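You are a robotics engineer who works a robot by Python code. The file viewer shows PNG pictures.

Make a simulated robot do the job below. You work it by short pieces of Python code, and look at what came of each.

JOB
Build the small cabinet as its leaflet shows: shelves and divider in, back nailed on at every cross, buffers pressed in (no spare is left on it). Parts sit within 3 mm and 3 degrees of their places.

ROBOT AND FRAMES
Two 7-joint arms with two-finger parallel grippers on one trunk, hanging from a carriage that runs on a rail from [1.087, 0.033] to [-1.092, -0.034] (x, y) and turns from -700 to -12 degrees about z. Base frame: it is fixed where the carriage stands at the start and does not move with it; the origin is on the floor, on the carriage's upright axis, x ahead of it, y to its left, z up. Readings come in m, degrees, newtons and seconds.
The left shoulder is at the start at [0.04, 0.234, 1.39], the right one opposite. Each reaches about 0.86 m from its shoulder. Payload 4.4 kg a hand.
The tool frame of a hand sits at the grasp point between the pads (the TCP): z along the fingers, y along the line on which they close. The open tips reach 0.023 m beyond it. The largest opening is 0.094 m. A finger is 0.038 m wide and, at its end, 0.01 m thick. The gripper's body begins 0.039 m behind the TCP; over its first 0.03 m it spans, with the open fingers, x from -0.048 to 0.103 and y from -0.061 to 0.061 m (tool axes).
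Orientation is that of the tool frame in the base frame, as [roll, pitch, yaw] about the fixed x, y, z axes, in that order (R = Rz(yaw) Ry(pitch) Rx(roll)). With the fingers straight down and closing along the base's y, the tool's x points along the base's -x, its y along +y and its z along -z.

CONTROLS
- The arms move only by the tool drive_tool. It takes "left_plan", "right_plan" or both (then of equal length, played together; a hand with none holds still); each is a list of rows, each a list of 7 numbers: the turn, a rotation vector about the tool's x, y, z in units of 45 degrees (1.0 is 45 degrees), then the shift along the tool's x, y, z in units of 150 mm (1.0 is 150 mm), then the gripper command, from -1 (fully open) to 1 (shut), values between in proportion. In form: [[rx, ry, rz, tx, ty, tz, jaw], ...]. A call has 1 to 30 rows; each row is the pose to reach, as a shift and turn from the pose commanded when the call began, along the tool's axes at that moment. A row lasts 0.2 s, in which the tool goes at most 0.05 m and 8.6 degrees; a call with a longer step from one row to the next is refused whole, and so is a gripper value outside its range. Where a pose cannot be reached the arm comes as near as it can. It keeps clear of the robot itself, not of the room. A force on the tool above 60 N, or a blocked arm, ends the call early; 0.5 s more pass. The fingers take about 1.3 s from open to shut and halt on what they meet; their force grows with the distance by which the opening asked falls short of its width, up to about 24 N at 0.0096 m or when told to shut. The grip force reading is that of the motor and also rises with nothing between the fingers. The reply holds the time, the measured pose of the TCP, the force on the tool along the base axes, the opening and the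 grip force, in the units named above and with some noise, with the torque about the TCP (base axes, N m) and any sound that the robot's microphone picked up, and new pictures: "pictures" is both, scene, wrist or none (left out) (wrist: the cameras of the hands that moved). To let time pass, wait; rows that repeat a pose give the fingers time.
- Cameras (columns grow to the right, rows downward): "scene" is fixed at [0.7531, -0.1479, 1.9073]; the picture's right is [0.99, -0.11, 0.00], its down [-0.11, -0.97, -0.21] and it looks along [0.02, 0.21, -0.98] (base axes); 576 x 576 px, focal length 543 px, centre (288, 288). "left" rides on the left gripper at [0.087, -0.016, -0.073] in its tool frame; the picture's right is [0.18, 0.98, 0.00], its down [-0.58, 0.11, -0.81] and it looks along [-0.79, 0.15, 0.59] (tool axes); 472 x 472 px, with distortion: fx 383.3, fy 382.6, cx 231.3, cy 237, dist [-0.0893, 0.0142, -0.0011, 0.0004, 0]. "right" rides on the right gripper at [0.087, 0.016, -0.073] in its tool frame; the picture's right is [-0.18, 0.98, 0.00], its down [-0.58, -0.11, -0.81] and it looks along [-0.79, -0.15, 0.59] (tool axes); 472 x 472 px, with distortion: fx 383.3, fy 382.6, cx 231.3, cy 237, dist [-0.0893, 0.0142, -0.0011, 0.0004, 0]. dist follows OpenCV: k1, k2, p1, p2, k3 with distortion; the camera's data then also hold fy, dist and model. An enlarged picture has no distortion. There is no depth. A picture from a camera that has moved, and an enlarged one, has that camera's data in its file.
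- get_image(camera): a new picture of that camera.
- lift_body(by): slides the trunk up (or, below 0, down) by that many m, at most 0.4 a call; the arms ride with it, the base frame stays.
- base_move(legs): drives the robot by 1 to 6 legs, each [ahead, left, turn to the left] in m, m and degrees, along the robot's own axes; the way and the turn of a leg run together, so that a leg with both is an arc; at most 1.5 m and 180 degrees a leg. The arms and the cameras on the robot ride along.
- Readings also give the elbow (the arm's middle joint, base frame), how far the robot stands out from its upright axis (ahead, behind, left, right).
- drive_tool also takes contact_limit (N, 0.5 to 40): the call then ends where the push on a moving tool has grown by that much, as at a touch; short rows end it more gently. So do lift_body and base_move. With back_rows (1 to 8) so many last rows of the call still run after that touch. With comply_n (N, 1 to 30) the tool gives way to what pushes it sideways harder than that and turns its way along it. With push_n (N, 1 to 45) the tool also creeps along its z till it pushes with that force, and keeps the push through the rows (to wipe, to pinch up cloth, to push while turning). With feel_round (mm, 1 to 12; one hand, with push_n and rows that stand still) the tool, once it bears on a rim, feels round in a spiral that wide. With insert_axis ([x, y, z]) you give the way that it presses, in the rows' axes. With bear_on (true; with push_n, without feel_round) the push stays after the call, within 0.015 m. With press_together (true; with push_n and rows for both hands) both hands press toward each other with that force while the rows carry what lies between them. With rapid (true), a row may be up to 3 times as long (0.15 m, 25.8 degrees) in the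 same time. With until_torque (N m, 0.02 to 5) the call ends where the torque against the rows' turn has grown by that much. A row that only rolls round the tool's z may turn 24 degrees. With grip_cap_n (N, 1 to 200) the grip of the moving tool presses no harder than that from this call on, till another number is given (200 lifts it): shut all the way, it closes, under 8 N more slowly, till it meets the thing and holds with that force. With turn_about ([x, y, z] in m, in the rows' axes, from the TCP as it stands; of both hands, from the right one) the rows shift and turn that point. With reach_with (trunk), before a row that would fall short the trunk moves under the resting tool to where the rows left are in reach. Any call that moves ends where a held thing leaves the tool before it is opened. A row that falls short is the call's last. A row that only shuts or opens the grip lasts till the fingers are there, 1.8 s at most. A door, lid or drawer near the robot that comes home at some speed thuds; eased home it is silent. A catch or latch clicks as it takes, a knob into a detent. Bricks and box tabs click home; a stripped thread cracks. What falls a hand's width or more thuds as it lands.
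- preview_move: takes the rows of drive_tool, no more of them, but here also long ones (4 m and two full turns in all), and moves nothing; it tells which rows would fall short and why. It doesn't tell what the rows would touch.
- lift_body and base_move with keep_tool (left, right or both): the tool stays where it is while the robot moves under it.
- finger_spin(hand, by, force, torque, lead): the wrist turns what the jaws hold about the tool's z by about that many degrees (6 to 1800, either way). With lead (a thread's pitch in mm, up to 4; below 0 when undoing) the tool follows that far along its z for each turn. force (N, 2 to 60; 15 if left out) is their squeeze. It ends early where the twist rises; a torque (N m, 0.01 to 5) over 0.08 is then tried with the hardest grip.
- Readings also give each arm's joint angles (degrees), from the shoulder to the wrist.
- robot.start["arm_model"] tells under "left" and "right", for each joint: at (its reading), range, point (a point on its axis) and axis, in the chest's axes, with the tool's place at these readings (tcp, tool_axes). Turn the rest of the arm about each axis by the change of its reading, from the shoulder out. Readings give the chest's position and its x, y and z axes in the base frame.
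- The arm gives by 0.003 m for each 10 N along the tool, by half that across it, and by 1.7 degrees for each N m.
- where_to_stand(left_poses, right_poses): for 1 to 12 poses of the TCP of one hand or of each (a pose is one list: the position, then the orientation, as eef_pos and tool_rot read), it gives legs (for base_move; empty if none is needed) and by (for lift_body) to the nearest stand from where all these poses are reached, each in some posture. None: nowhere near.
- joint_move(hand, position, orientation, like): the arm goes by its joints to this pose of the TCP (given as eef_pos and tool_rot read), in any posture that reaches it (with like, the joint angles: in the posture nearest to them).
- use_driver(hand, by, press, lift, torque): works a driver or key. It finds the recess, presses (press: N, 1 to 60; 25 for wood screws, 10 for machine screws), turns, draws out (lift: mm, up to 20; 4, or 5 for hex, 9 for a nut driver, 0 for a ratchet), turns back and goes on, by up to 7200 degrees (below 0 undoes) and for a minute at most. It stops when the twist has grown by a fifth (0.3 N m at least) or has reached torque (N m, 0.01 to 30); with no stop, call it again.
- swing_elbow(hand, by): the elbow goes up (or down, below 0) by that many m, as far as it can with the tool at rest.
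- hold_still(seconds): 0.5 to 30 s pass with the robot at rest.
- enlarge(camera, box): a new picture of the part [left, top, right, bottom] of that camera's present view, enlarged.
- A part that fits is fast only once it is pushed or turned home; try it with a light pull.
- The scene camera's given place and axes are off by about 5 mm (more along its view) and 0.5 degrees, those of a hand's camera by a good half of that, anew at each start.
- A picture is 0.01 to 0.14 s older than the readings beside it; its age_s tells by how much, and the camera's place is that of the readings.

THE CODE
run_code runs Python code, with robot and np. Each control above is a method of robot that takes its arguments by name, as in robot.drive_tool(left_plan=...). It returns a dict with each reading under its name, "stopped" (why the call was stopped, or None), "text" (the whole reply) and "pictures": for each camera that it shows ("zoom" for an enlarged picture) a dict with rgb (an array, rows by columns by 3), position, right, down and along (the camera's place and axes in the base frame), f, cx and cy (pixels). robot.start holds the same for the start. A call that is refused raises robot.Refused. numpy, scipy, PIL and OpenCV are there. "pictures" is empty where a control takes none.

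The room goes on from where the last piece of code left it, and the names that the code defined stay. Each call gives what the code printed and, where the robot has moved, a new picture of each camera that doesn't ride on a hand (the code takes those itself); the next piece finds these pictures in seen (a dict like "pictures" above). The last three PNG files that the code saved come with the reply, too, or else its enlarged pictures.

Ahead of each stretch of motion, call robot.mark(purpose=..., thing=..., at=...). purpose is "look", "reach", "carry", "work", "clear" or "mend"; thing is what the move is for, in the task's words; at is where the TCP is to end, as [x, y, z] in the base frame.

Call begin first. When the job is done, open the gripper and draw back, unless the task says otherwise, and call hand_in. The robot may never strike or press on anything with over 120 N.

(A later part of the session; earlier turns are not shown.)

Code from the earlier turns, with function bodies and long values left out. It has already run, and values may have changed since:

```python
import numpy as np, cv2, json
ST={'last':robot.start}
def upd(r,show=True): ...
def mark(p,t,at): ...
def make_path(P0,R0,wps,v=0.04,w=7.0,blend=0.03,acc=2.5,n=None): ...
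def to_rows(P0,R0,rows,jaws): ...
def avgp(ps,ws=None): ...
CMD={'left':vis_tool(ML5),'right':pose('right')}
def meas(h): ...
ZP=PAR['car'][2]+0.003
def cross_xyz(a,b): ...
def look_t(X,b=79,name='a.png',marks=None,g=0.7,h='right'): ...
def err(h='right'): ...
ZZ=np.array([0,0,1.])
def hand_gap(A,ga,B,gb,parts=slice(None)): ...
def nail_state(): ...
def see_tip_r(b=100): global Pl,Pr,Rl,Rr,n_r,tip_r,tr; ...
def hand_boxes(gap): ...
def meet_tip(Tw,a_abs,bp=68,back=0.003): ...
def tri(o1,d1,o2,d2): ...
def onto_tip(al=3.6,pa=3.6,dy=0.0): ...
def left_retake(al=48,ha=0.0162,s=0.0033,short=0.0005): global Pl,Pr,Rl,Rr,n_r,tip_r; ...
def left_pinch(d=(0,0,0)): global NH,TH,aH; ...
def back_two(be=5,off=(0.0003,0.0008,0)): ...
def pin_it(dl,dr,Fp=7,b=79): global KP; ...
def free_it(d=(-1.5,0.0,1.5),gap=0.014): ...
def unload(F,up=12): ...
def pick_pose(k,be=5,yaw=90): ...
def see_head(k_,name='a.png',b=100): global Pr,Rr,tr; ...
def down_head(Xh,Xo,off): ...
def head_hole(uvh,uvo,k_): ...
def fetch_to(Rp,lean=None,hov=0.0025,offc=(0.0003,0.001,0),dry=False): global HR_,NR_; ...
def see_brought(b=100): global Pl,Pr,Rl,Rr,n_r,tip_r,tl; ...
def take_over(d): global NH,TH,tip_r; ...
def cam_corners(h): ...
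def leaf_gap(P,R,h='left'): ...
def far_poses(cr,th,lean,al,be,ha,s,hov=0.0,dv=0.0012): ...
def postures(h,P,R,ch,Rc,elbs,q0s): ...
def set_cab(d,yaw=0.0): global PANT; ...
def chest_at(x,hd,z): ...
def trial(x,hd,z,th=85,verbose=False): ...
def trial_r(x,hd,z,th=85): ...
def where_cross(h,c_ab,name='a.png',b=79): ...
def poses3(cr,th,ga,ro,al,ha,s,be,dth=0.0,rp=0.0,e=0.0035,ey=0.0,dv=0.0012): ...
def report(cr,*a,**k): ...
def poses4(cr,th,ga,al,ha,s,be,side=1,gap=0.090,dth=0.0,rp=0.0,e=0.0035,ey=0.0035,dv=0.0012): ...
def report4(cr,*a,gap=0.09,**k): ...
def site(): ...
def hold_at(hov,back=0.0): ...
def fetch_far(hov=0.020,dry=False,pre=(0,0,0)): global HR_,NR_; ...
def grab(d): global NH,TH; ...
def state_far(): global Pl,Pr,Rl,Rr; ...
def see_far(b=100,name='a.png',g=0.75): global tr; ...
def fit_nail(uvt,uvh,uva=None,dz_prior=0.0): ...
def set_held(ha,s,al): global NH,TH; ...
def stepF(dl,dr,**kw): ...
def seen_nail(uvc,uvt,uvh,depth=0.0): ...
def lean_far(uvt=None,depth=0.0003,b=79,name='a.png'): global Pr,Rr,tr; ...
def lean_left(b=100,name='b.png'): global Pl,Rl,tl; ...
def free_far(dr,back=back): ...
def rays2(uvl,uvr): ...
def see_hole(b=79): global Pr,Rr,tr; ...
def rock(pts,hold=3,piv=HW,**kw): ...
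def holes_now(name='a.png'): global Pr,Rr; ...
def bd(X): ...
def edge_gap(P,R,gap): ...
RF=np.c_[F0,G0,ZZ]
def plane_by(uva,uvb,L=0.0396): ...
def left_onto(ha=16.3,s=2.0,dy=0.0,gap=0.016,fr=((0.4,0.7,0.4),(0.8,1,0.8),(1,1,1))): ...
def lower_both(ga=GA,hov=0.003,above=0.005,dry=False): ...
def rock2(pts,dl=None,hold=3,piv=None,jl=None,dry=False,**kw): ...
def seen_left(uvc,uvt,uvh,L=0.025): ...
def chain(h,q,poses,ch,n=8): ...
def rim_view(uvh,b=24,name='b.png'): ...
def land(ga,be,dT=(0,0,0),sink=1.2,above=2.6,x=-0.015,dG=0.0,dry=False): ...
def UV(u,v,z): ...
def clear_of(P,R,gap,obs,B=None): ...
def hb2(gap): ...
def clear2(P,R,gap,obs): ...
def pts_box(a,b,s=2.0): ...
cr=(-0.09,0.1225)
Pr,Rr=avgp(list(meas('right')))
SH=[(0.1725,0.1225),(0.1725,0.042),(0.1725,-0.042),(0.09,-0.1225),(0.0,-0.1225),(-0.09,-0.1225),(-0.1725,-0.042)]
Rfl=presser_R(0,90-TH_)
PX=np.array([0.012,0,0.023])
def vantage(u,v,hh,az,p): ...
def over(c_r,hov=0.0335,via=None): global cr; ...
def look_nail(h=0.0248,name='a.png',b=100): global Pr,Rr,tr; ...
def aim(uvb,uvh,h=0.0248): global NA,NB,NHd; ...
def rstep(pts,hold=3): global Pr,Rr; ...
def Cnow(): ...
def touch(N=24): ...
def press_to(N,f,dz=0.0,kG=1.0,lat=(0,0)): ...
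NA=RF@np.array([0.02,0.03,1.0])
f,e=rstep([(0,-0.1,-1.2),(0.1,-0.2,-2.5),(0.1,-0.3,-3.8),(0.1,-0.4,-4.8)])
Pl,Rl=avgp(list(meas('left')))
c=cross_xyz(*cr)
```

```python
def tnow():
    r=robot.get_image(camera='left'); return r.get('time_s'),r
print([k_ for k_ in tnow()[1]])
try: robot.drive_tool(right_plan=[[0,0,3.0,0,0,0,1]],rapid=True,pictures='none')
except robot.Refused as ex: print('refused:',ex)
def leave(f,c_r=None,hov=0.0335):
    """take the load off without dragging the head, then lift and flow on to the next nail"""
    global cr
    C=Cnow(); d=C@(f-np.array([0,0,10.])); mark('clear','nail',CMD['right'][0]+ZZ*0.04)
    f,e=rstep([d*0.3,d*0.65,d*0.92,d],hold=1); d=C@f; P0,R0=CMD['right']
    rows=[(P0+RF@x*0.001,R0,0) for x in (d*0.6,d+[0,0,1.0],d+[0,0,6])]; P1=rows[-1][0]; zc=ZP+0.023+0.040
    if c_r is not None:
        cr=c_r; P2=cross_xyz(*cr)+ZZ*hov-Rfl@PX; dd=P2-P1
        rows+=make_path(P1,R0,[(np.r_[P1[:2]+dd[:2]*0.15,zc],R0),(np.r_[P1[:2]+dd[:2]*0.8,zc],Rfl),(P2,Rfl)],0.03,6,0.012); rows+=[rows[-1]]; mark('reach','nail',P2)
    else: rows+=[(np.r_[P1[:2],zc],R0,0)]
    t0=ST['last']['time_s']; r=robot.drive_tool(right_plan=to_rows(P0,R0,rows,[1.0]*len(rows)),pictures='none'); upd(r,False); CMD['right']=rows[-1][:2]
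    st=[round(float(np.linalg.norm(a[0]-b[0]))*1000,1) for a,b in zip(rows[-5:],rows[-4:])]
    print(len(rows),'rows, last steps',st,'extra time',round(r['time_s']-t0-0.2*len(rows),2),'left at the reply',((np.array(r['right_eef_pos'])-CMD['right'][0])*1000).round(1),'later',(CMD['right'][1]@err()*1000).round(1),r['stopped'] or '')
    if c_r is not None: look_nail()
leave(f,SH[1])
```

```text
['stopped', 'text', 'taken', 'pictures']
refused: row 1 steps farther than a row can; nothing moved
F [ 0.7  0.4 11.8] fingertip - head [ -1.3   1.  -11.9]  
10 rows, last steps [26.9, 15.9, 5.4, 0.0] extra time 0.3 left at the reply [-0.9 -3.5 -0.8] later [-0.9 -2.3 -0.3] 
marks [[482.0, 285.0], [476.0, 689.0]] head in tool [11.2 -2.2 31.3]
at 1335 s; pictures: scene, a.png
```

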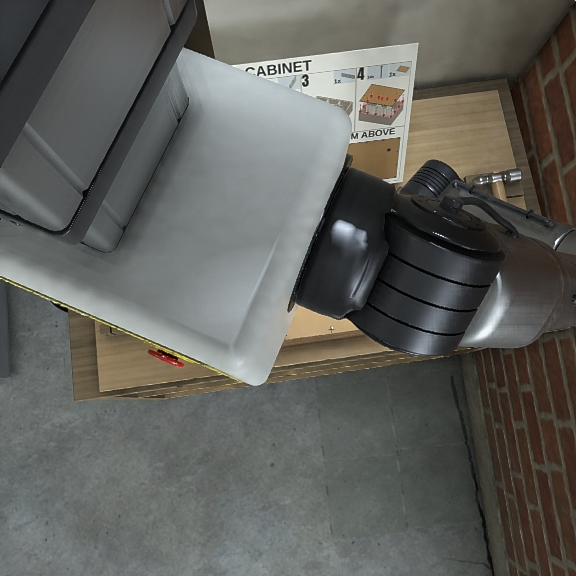

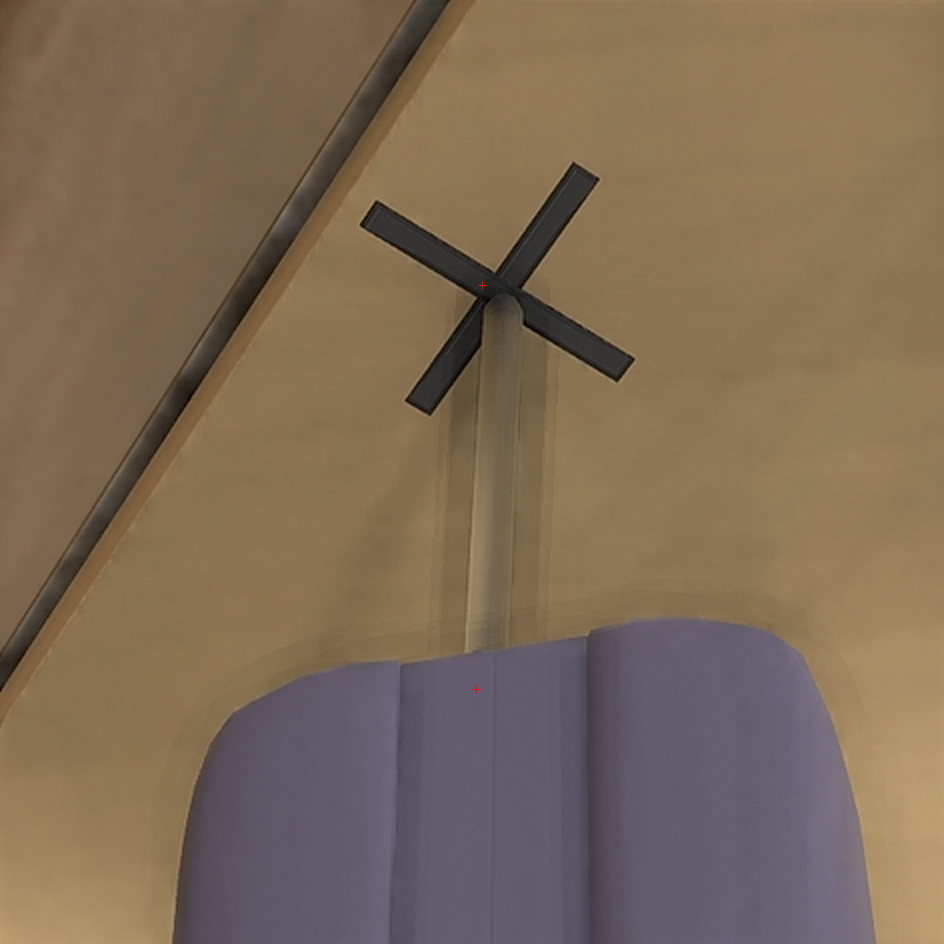

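```python
def touch(N=30,kG=1.25):
    e=RF.T@(Pr+Rr@PX-NHd)*1000; d=np.array([-e[0],-e[1],1.3-e[2]]); mark('work','nail',CMD['right'][0]-ZZ*0.02)
    f,e=rstep([d*[0.8,0.8,0.4],d*[1,1,0.85],d],hold=1)
    C=Cnow(); a=RF.T@NA; l=np.array([0,-e[1] if abs(e[1])>0.7 else 0,0]); d=-C@(a*N); d[1]-=(kG-1)*C[1,2]*N; z0=np.array([0,0,-e[2]])
    return rstep(([l+z0*0.2] if l[1] else [])+[l+z0]+[l+z0+d*t for t in (0.22,0.48,0.76,1)],hold=2)
def push_in(f,kG=1.25):
    if abs(f[0])>3 or abs(f[1])>3 or f[2]<20: print('check'); return f,None
    f,e=press_to(46,f,0.7,kG)
    for i in range(3):
        if e[2]<-9.0 or abs(f[0])>4.5 or abs(f[1])>4.5 or f[2]<30: break
        f,e=press_to(54,f,0.0 if e[2]>-4 else 1.0,kG)
    return f,e
aim((502,304),(484.5,708))
f,e=touch(); look_nail(); f,e=push_in(f); look_nail(name='b.png')
```

```text
head in tool [10.4 -2.1 31.3] lean F,G [0.2 1.1] base - cross model [-0.9 -0.6 -0. ]
F [-0.5  0.4 -0.2] fingertip - head [0.2 2.3 2.2]  
F [-0.1  0.9 27.8] fingertip - head [-1.  -1.8 -1.6]  
marks [[489.0, 256.0], [474.0, 700.0]] head in tool [13.8 -1.9 21.5]
step [ 0.4 -3.  -7.3]
F [-0.2  1.8 43.7] fingertip - head [-0.9 -1.6 -2.5]  
step [ 0.  -0.9 -3.6]
F [ 0.1  2.2 44.6] fingertip - head [-0.5 -1.4 -6.8]  
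step [ 0.3 -0.4 -4.2]
F [-0.7  2.8 44.7] fingertip - head [-0.8 -1.4 -9.7]  
marks [[491.0, 232.0], [469.0, 716.0]] head in tool [13.6 -1.7 13.4]
at 1342 s; pictures: scene, a.png, b.png
```

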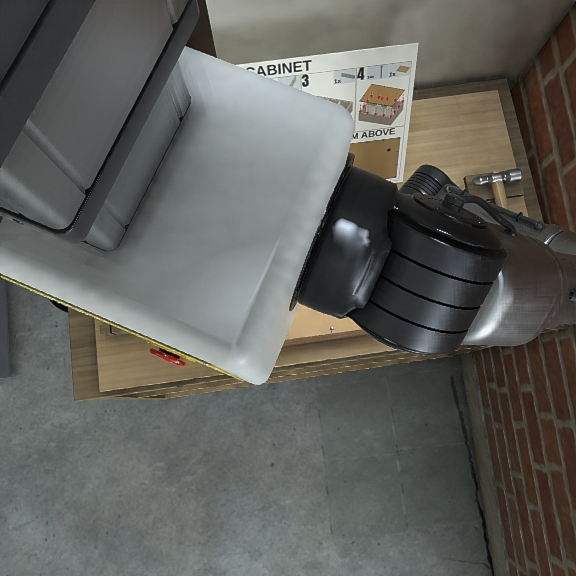

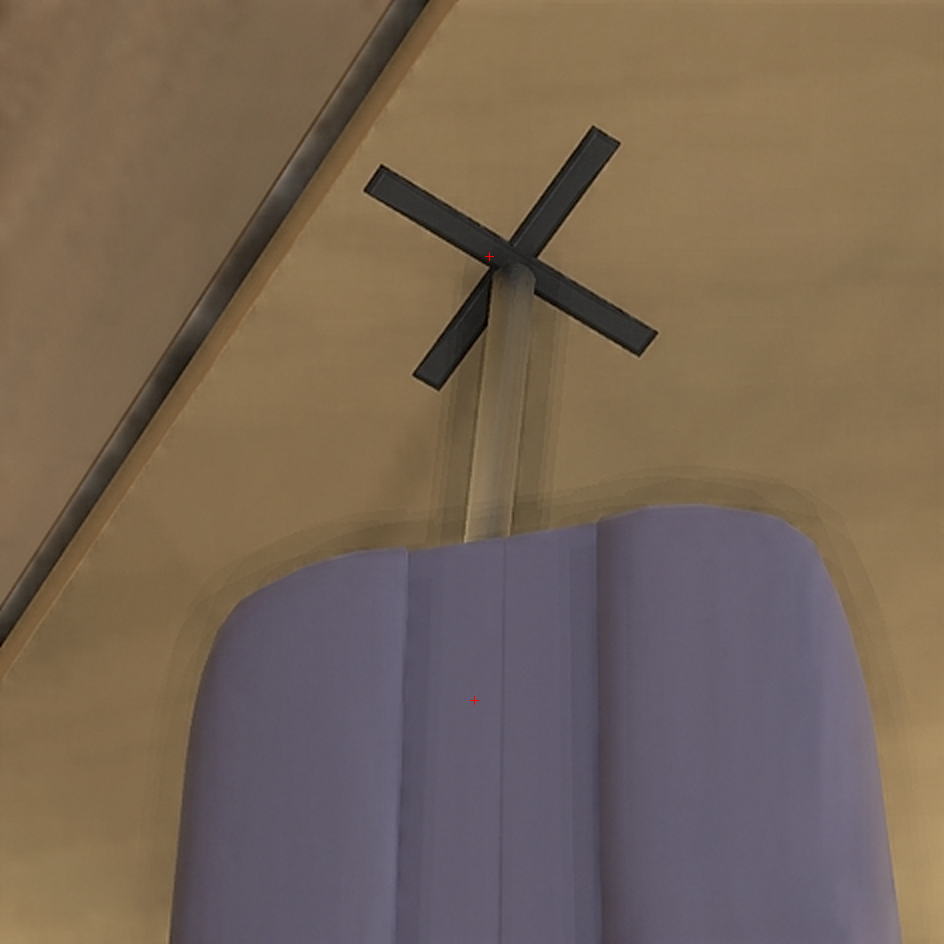

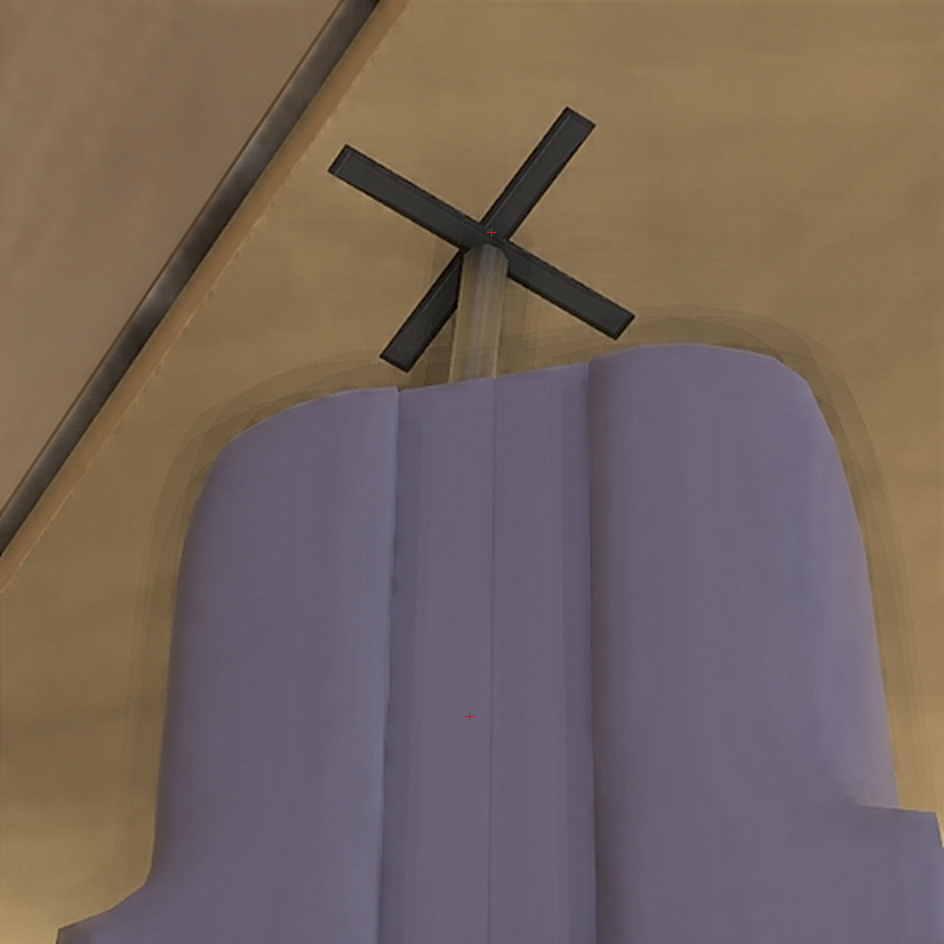

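```python
leave(f,SH[2],0.0355); print((err()*1000).round(1))
```

```text
F [ 0.5 -1.1 10.5] fingertip - head [ 0.1 -1.5 -9.9]  
10 rows, last steps [26.3, 15.7, 5.3, 0.0] extra time 0.4 left at the reply [ 0.4 -2.4  1.1] later [ 0.4 -2.8  0.8] 
marks [[476.0, 287.0], [472.0, 679.0]] head in tool [ 9.9 -1.6 34.5]
[ 2.3  1.7 -0.8]
at 1345 s; pictures: scene, a.png
```

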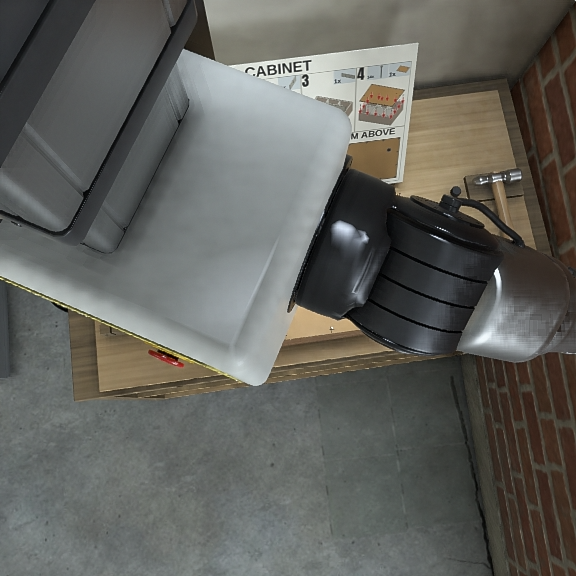

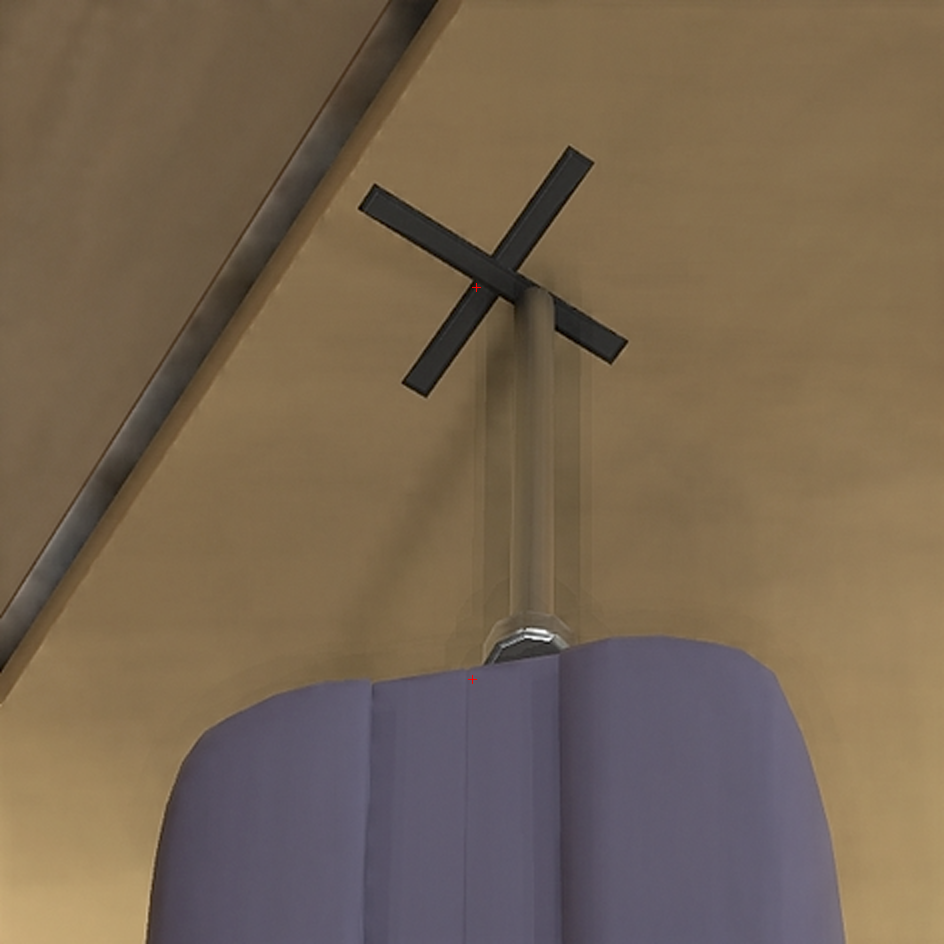

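```python
def touch(N=30,kG=1.15,ke=0.75):
    e=RF.T@(Pr+Rr@PX-NHd)*1000; E=RF.T@CMD['right'][1]@err()*1000; d=np.array([-e[0]+ke*E[0],-e[1]+ke*E[1],1.5-e[2]+0.5*E[2]]); mark('work','nail',CMD['right'][0]-ZZ*0.02)
    f,e=rstep([d*[0.8,0.8,0.4],d*[1,1,0.85],d],hold=2)
    if abs(e[1])>1.3: f,e=rstep([(0,-e[1]*0.6,0)],hold=2)
    C=Cnow(); a=RF.T@NA; l=np.array([0,-e[1]*0.4,0]); d=-C@(a*N); d[1]-=(kG-1)*C[1,2]*N; z0=np.array([0,0,-e[2]])
    return rstep([l+z0]+[l+z0+d*t for t in (0.22,0.48,0.76,1)],hold=2)
aim((535,300),(529,665)); NA[:]=RF@np.array([0.01,(RF.T@NA)[1],1.0])
f,e=touch(); look_nail()
if abs(e[1])<1.6: f,e=push_in(f,1.15); look_nail(name='b.png')
```

```text
head in tool [10.1  0.5 34.5] lean F,G [2.8 0.2] base - cross model [-1.  -2.2 -0. ]
F [-0.2  0.5 -0.4] fingertip - head [-0.3 -1.4  1. ]  
F [0.4 0.1 0.2] fingertip - head [-0.1 -0.3  0.6]  
F [ 0.3  0.8 22.9] fingertip - head [-0.4  0.7 -1.8]  
marks [[481.0, 250.0], [473.0, 696.0]] head in tool [12.2 -1.4 21.2]
step [ 0.1 -2.  -8.5]
F [-0.3  1.  36.3] fingertip - head [-0.3 -0.1 -5.7]  
step [-0.7 -1.3 -6.9]
F [ 1.   2.1 44. ] fingertip - head [-0.1  0.1 -8.9]  
step [ 0.5  0.7 -4.2]
F [ 0.4  0.  49.6] fingertip - head [ -0.5  -0.5 -11.9]  
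marks [[483.0, 225.0], [465.0, 719.0]] head in tool [12.3 -2.7 11.1]
at 1353 s; pictures: scene, a.png, b.png
```

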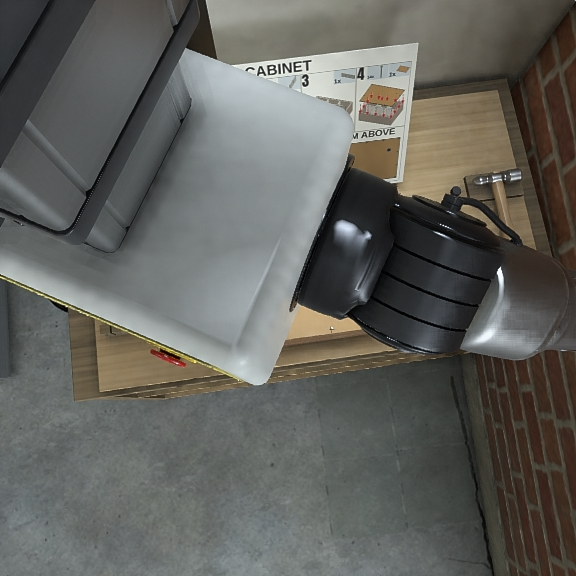

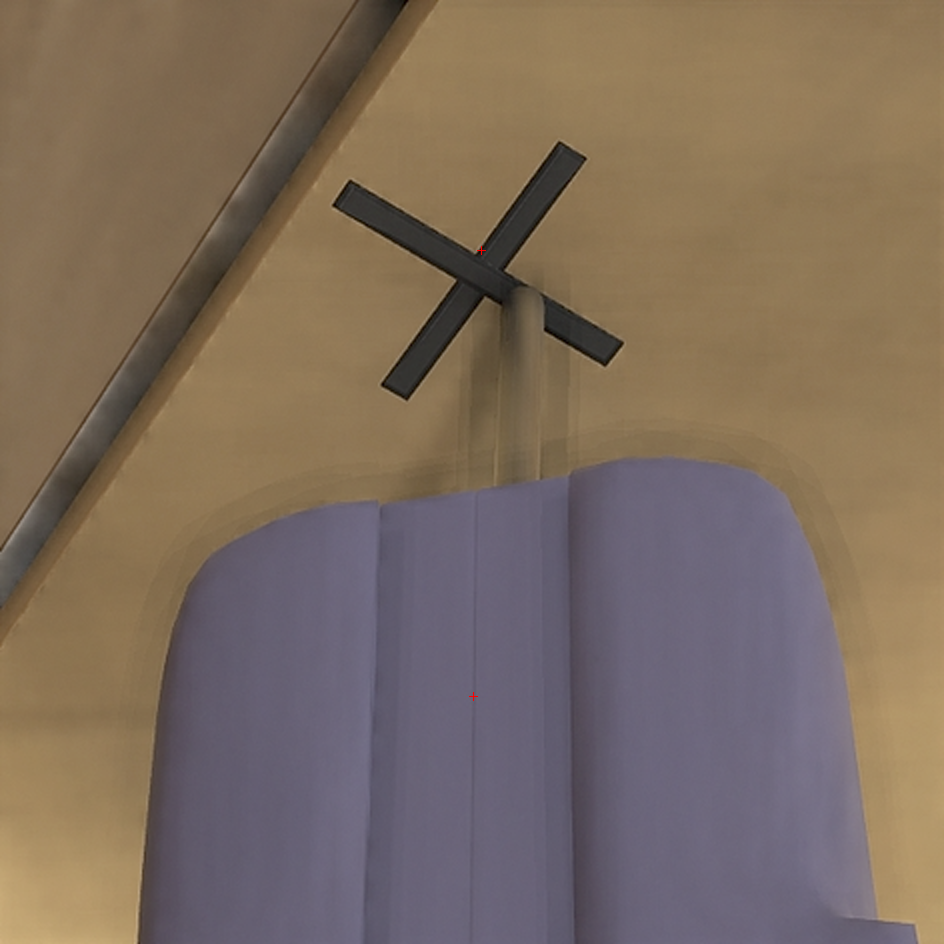

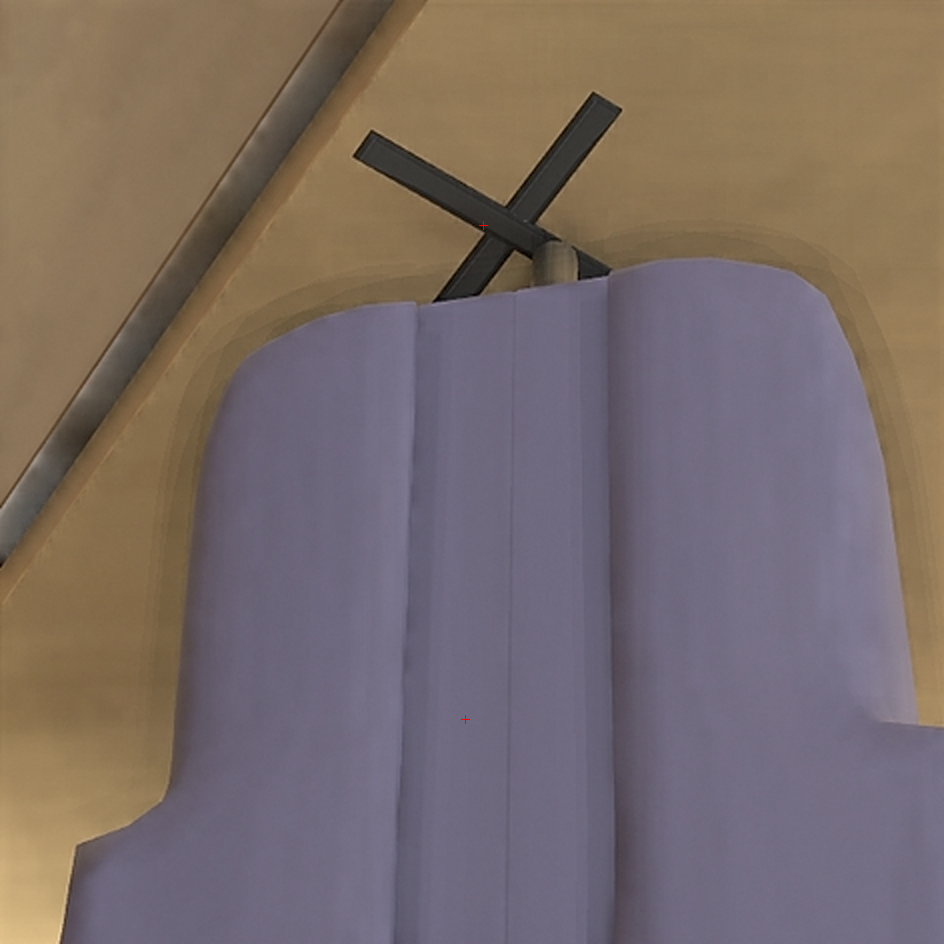

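```python
leave(f,SH[3],0.0355); print((err()*1000).round(1))
```

```text
F [-0.   2.1  9.3] fingertip - head [ -0.6  -0.4 -10.9]  
11 rows, last steps [27.4, 16.4, 5.5, 0.0] extra time 0.3 left at the reply [-1.7 -2.6  0.9] later [-2.  -2.9  0.8] 
marks [[479.0, 295.0], [469.0, 685.0]] head in tool [11.6 -3.4 34.5]
[ 0.6  3.5 -0.8]
at 1356 s; pictures: scene, a.png
```

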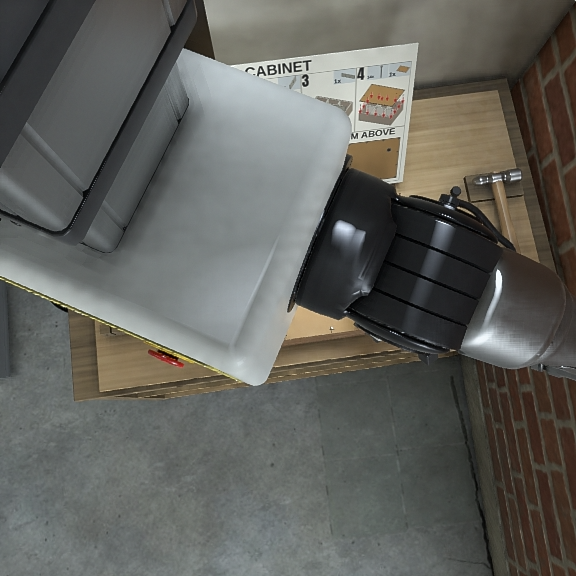

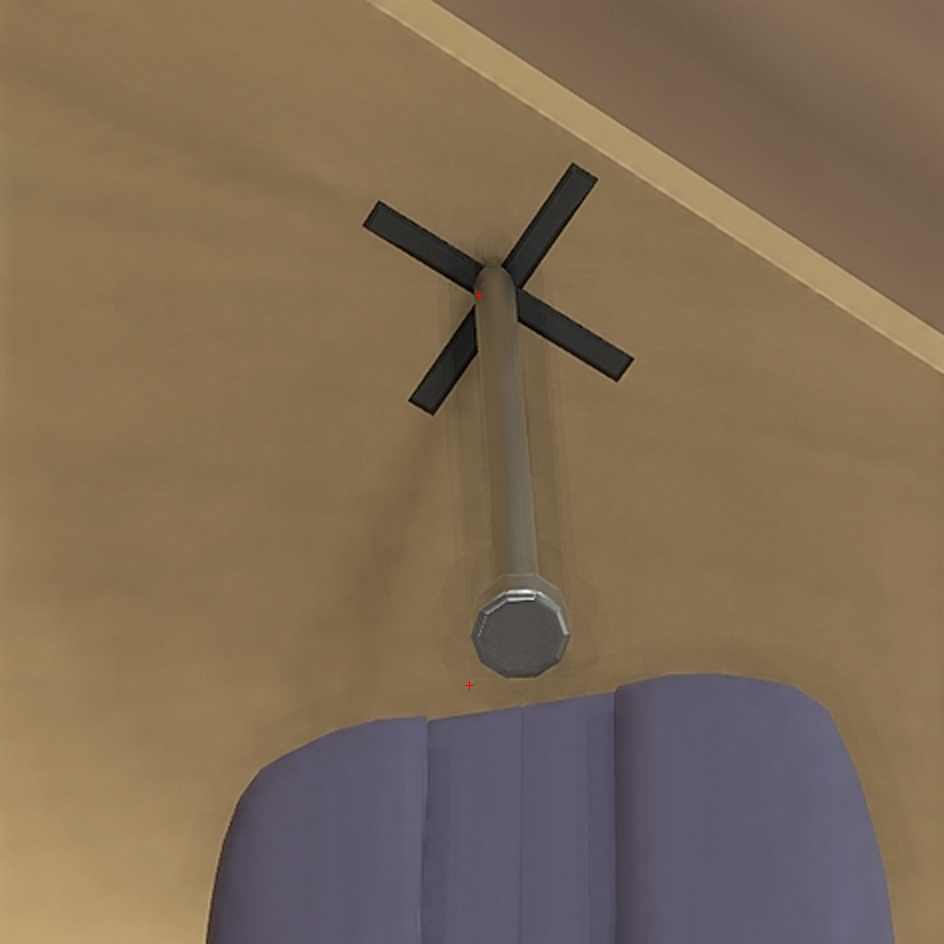

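```python
def touch(N=30,kG=1.15,ke=0.45,fix=0.5):
    global NA
    e=RF.T@(Pr+Rr@PX-NHd)*1000; E=RF.T@CMD['right'][1]@err()*1000; d=np.array([-e[0]+ke*E[0],-e[1]+ke*E[1],1.5-e[2]+0.5*E[2]]); mark('work','nail',CMD['right'][0]-ZZ*0.02)
    f,e=rstep([d*[0.8,0.8,0.4],d*[1,1,0.85],d],hold=2)
    if abs(e[1])>1.3: f,e=rstep([(0,-e[1]*0.6,0)],hold=2)
    C=Cnow(); a=RF.T@NA; s=-a*[1,1,0]*24.8*fix; a=a*[1-fix,1-fix,1]; NA=RF@a; l=np.array([0,-e[1]*0.4,0]); d=-C@(a*N); d[1]-=(kG-1)*C[1,2]*N; z0=np.array([0,0,-e[2]])
    return rstep([l+z0]+[l+z0+d*t+s*w for t,w in zip((0.22,0.48,0.76,1),(0.3,1,1,1))],hold=2)
aim((493,272),(521,637))
f,e=touch(); look_nail()
if abs(e[1])<2.2: f,e=push_in(f,1.15); look_nail(name='b.png')
```

```text
head in tool [13.2 -1.2 34.5] lean F,G [ 1.8 -3.4] base - cross model [ 0.8 -0.7 -0. ]
F [ 0.1 -0.   0. ] fingertip - head [ 0.4 -0.1  0.8]  
F [-0.7 -0.2 23.9] fingertip - head [-1.   2.5 -0.9]  
marks [[474.0, 256.0], [474.0, 699.0]] head in tool [11.4  0.3 22.1]
at 1359 s; pictures: scene, a.png
```

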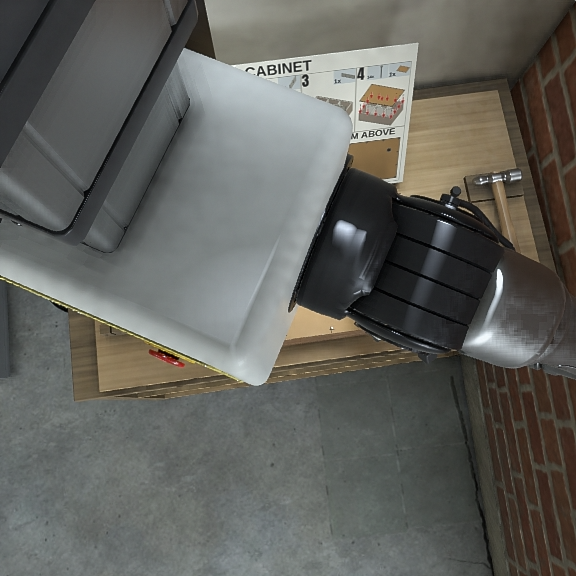

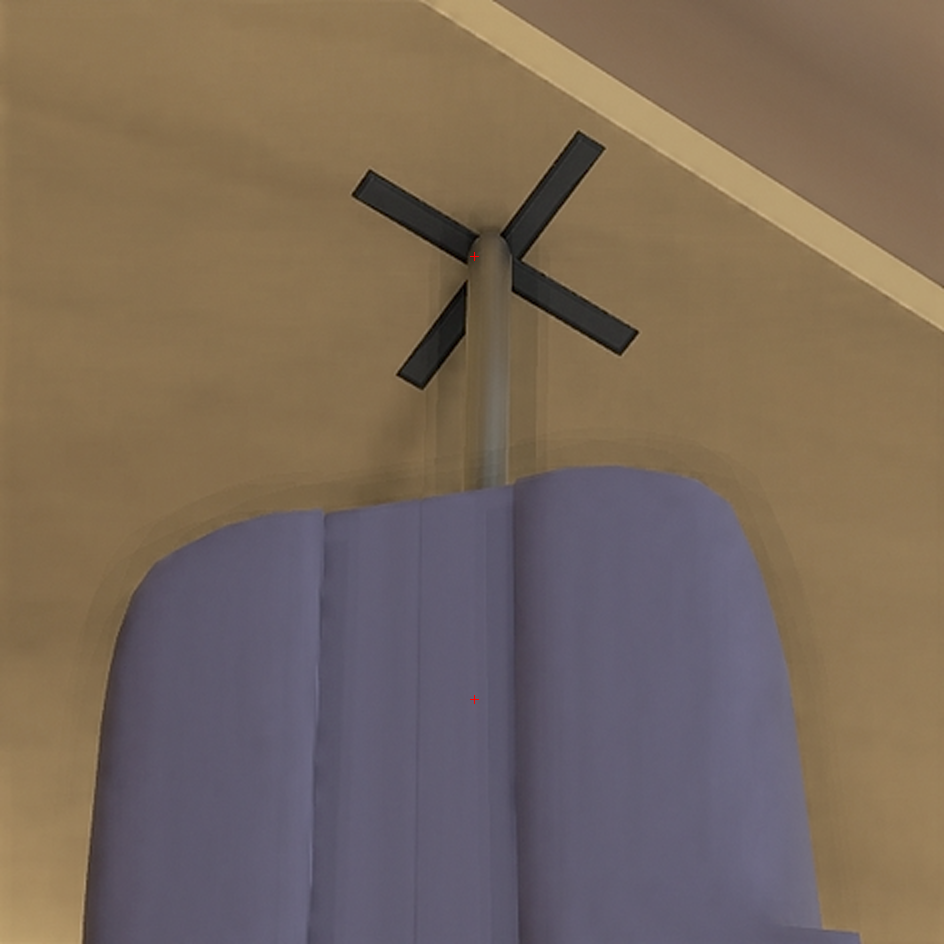

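```python
NA=RF@np.array([-0.01,0.01,1.0]); f,e=push_in(f,1.15); look_nail(name='b.png')
if e[2]<-6 and f[2]>30: leave(f,SH[4],0.0355); print((err()*1000).round(1))
```

```text
step [-0.1 -1.5 -7.9]
F [-1.1  0.5 43.8] fingertip - head [-0.8  2.  -2.4]  
step [-0.5 -0.5 -3.3]
F [-0.4  1.  45.2] fingertip - head [-1.2  3.2 -6.8]  
step [ 0.2  0.1 -3.9]
F [-0.8  1.6 45.5] fingertip - head [ -0.8   2.6 -10.4]  
marks [[477.0, 230.0], [474.0, 716.0]] head in tool [11.2  0.3 12.6]
F [ 0.2 -0.6  7.3] fingertip - head [ -0.8   3.  -10. ]  
10 rows, last steps [28.1, 16.8, 5.6, 0.0] extra time 0.4 left at the reply [ 1.  -0.8  1.9] later [ 0.8 -0.6  2. ] 
marks [[471.0, 290.0], [471.0, 676.0]] head in tool [11.2  0.3 35.7]
[ 1.  -0.2 -2. ]
at 1366 s; pictures: scene, b.png, a.png
```

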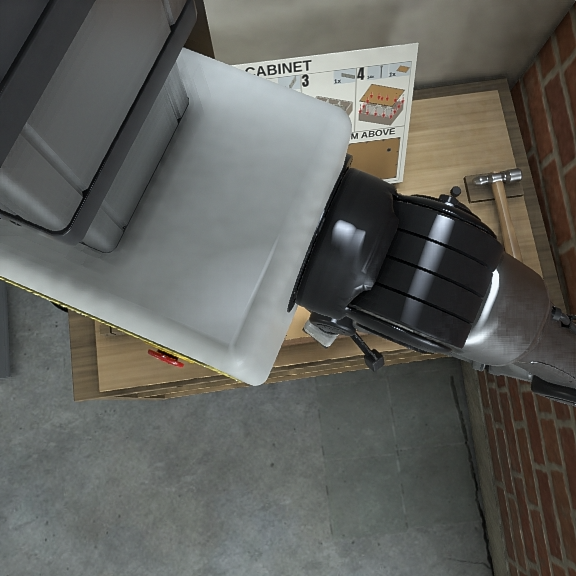

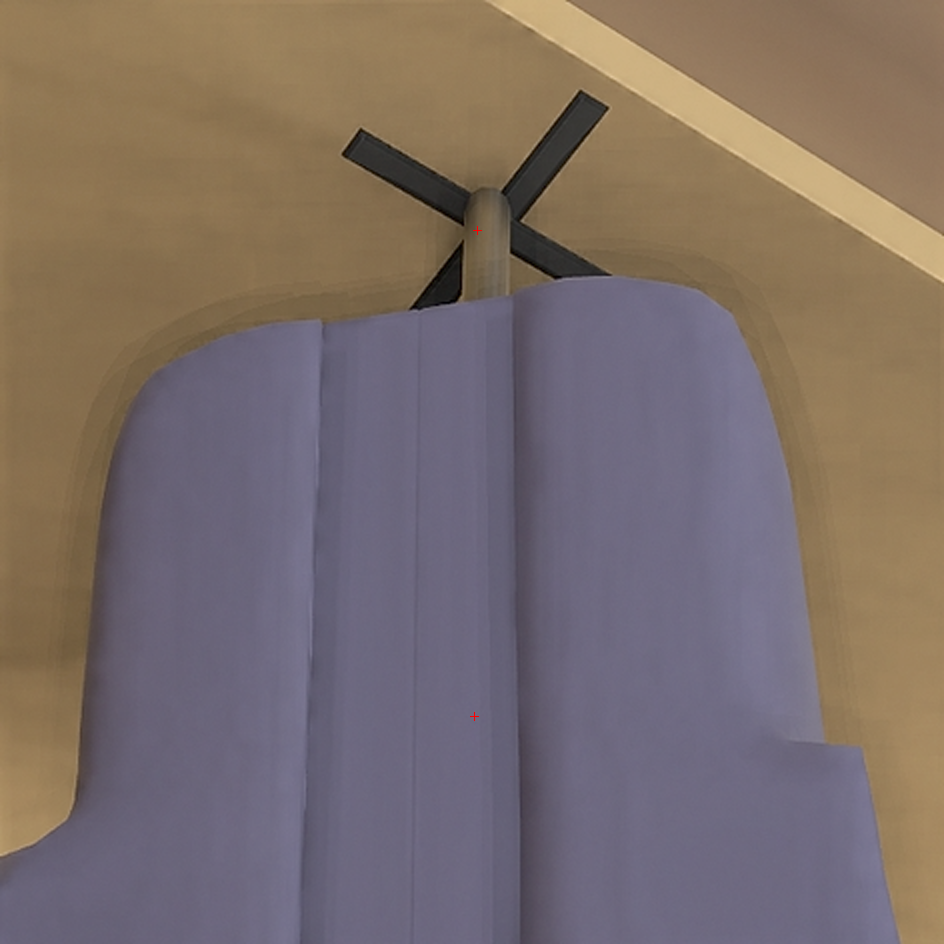

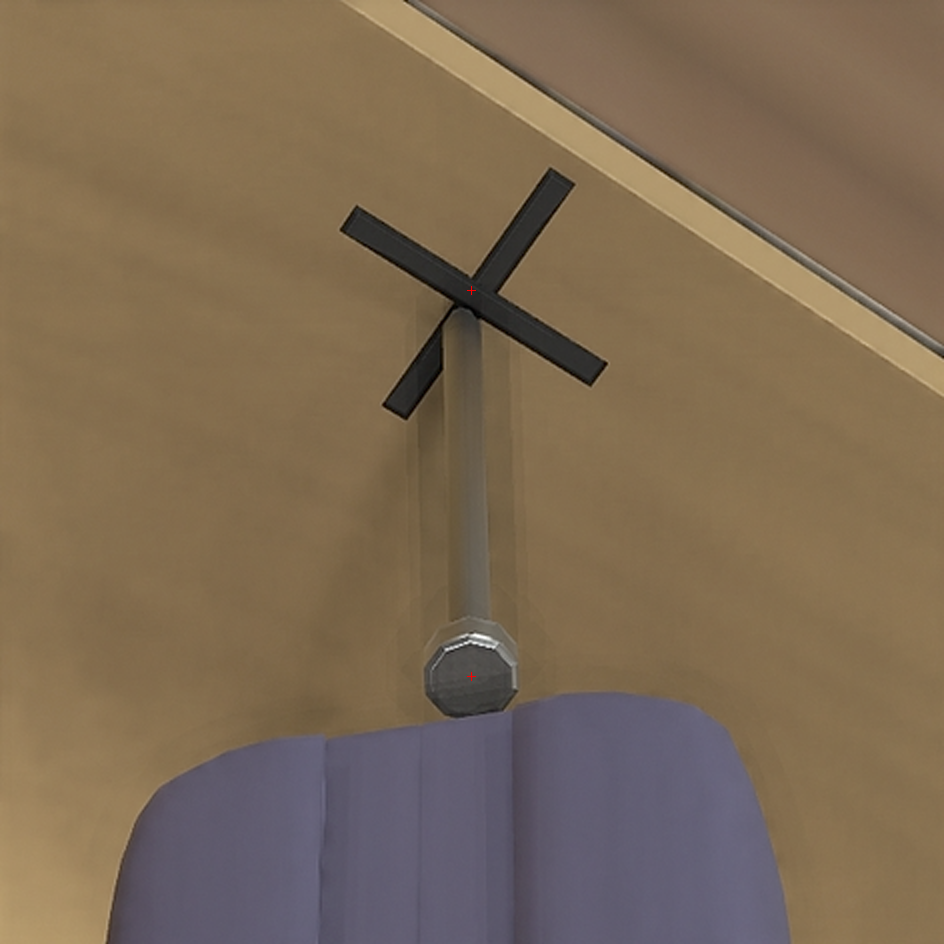

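```python
aim((462,320),(471,678))
f,e=touch(fix=0.2); look_nail(name='c.png')
if abs(e[1])<2.0:
    f,e=push_in(f,1.15); look_nail(name='b.png')
    if e is not None and e[2]<-6 and f[2]>30: leave(f,SH[5],0.0355); print((err()*1000).round(1))
```

```text
head in tool [11.1  0.2 35.7] lean F,G [ 2.6 -1.3] base - cross model [-1.2  0.6  0. ]
F [0.  0.3 0.2] fingertip - head [ 0.2 -1.   1.5]  
F [-0.6 -0.6 28.7] fingertip - head [-2.5  1.  -1.3]  
marks [[476.0, 260.0], [478.0, 701.0]] head in tool [14.5  1.  21.7]
step [-1.6  0.3 -6.4]
F [-0.3  0.6 44.4] fingertip - head [-3.   0.3 -2.3]  
step [-1.9  1.7 -3.1]
F [ 3.  -1.7 39.3] fingertip - head [-2.8  0.2 -7.3]  
step [ 1.3 -0.7 -5.9]
F [ 1.3 -1.7 48.5] fingertip - head [ -2.5   0.4 -11.2]  
marks [[476.0, 229.0], [477.0, 716.0]] head in tool [14.7  0.5 11.8]
F [1.3 1.8 9.5] fingertip - head [ -2.1  -0.1 -10.6]  
10 rows, last steps [28.1, 16.8, 5.6, 0.0] extra time 0.3 left at the reply [ 0.4 -2.2 -0.4] later [ 0.5 -1.5 -0.2] 
marks [[478.0, 287.0], [476.0, 681.0]] head in tool [10.8 -0.6 33.5]
[1.4 0.7 0.2]
at 1376 s; pictures: scene, c.png, b.png, a.png
```

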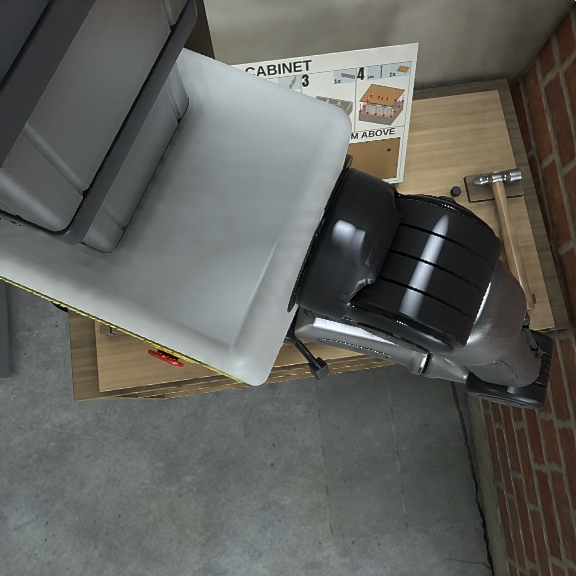

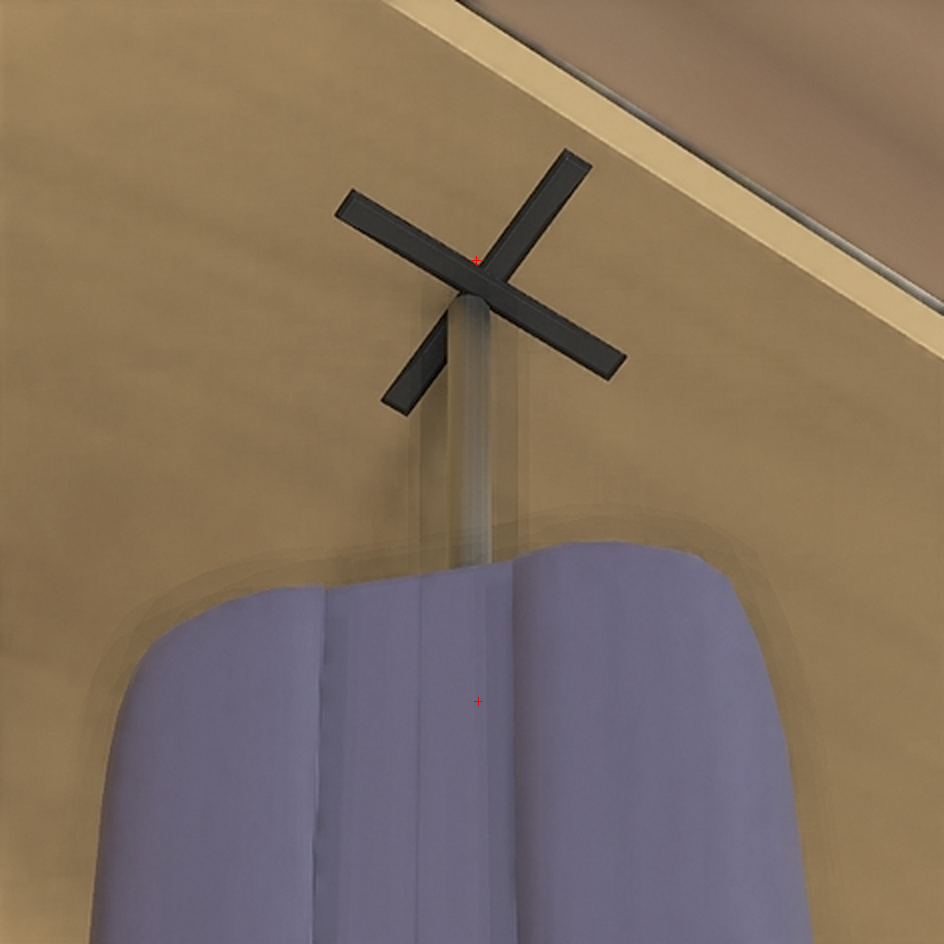

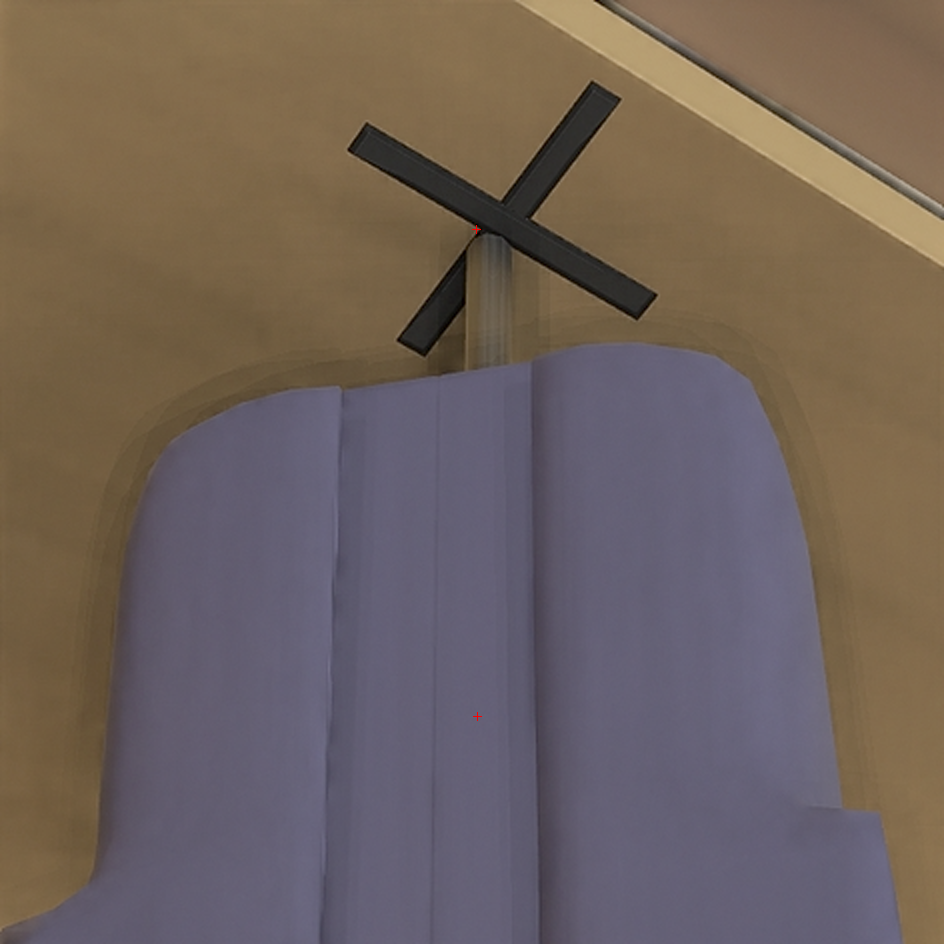

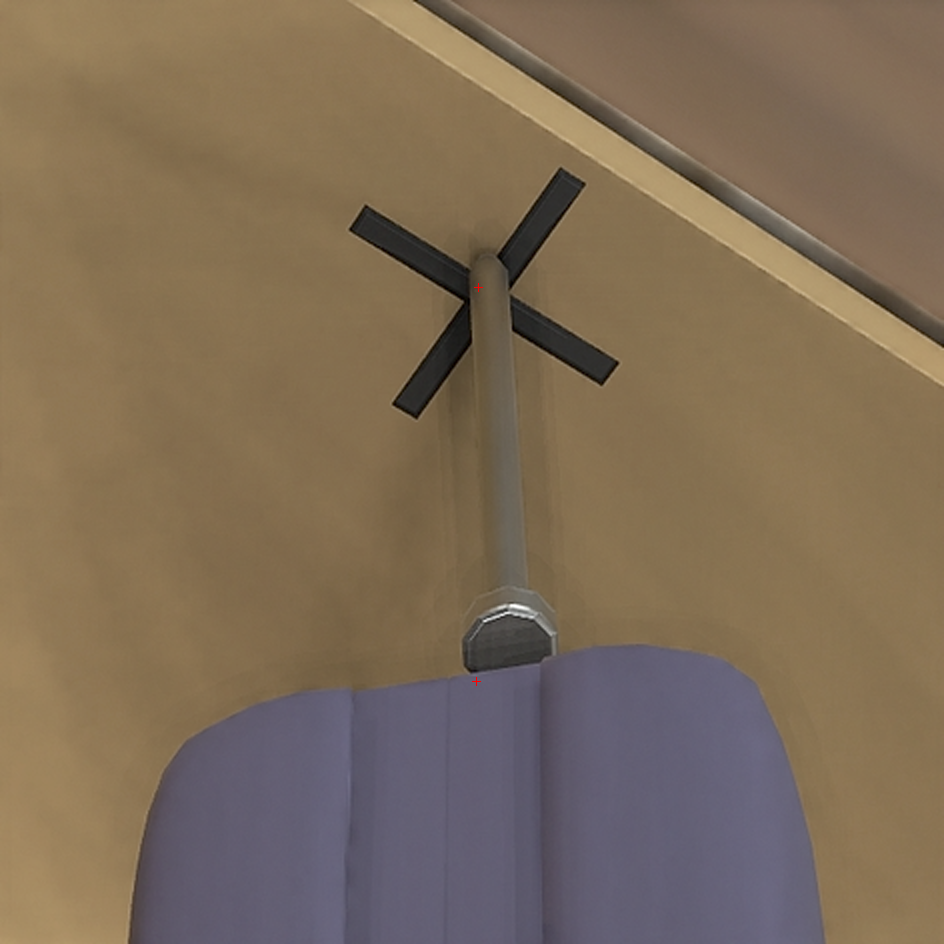

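```python
print('gap to left at the last one',round(hand_gap(CMD['left'],0.02,(cross_xyz(*SH[6])+ZZ*0.02-Rfl@PX,Rfl),0.0),3))
aim((488,265),(510,651))
f,e=touch(fix=0.0); look_nail(name='c.png'); NA=RF@((RF.T@NA)*[0.3,0.3,1])
if abs(e[1])<2.3:
    f,e=push_in(f,1.15); look_nail(name='b.png')
    if e is not None and e[2]<-6 and f[2]>30: leave(f,SH[6],0.0355); print((err()*1000).round(1))
```

```text
gap to left at the last one 0.08
head in tool [11.8  0.8 33.5] lean F,G [ 0.4 -1.9] base - cross model [ 0.8 -0.6  0. ]
F [-0.1 -0.3 -0.3] fingertip - head [ 1.3 -0.2  1.4]  
F [-1.7 -1.  28.3] fingertip - head [ 0.3  0.8 -1.2]  
marks [[476.0, 255.0], [477.0, 698.0]] head in tool [10.7 -0.6 21.8]
step [-0.9  0.2 -6.6]
F [-0.7 -0.4 42.8] fingertip - head [-0.7  0.9 -2.2]  
step [-0.3  0.6 -3.8]
F [-0.5 -1.3 45.3] fingertip - head [-0.8  1.7 -7.6]  
step [-0.2 -0.4 -3.9]
F [ 0.4  0.2 44.8] fingertip - head [-0.9  0.7 -8.7]  
step [ 0.6  1.  -4.1]
F [ 2.   0.2 50. ] fingertip - head [ -0.5   1.2 -12.2]  
marks [[474.0, 221.0], [477.0, 713.0]] head in tool [11.7 -0.1 10.8]
F [-1.1 -1.8  8.8] fingertip - head [  0.3   0.9 -11.6]  
11 rows, last steps [27.2, 16.3, 5.4, 0.0] extra time 0.5 left at the reply [ 1.3  0.5 -1.1] later [ 1.5 -0.8 -0.8] 
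marks [[471.0, 282.0], [472.0, 677.0]] head in tool [10.4  0.5 32.9]
[ 1.6 -0.4  0.8]
at 1388 s; pictures: scene, c.png, b.png, a.png
```

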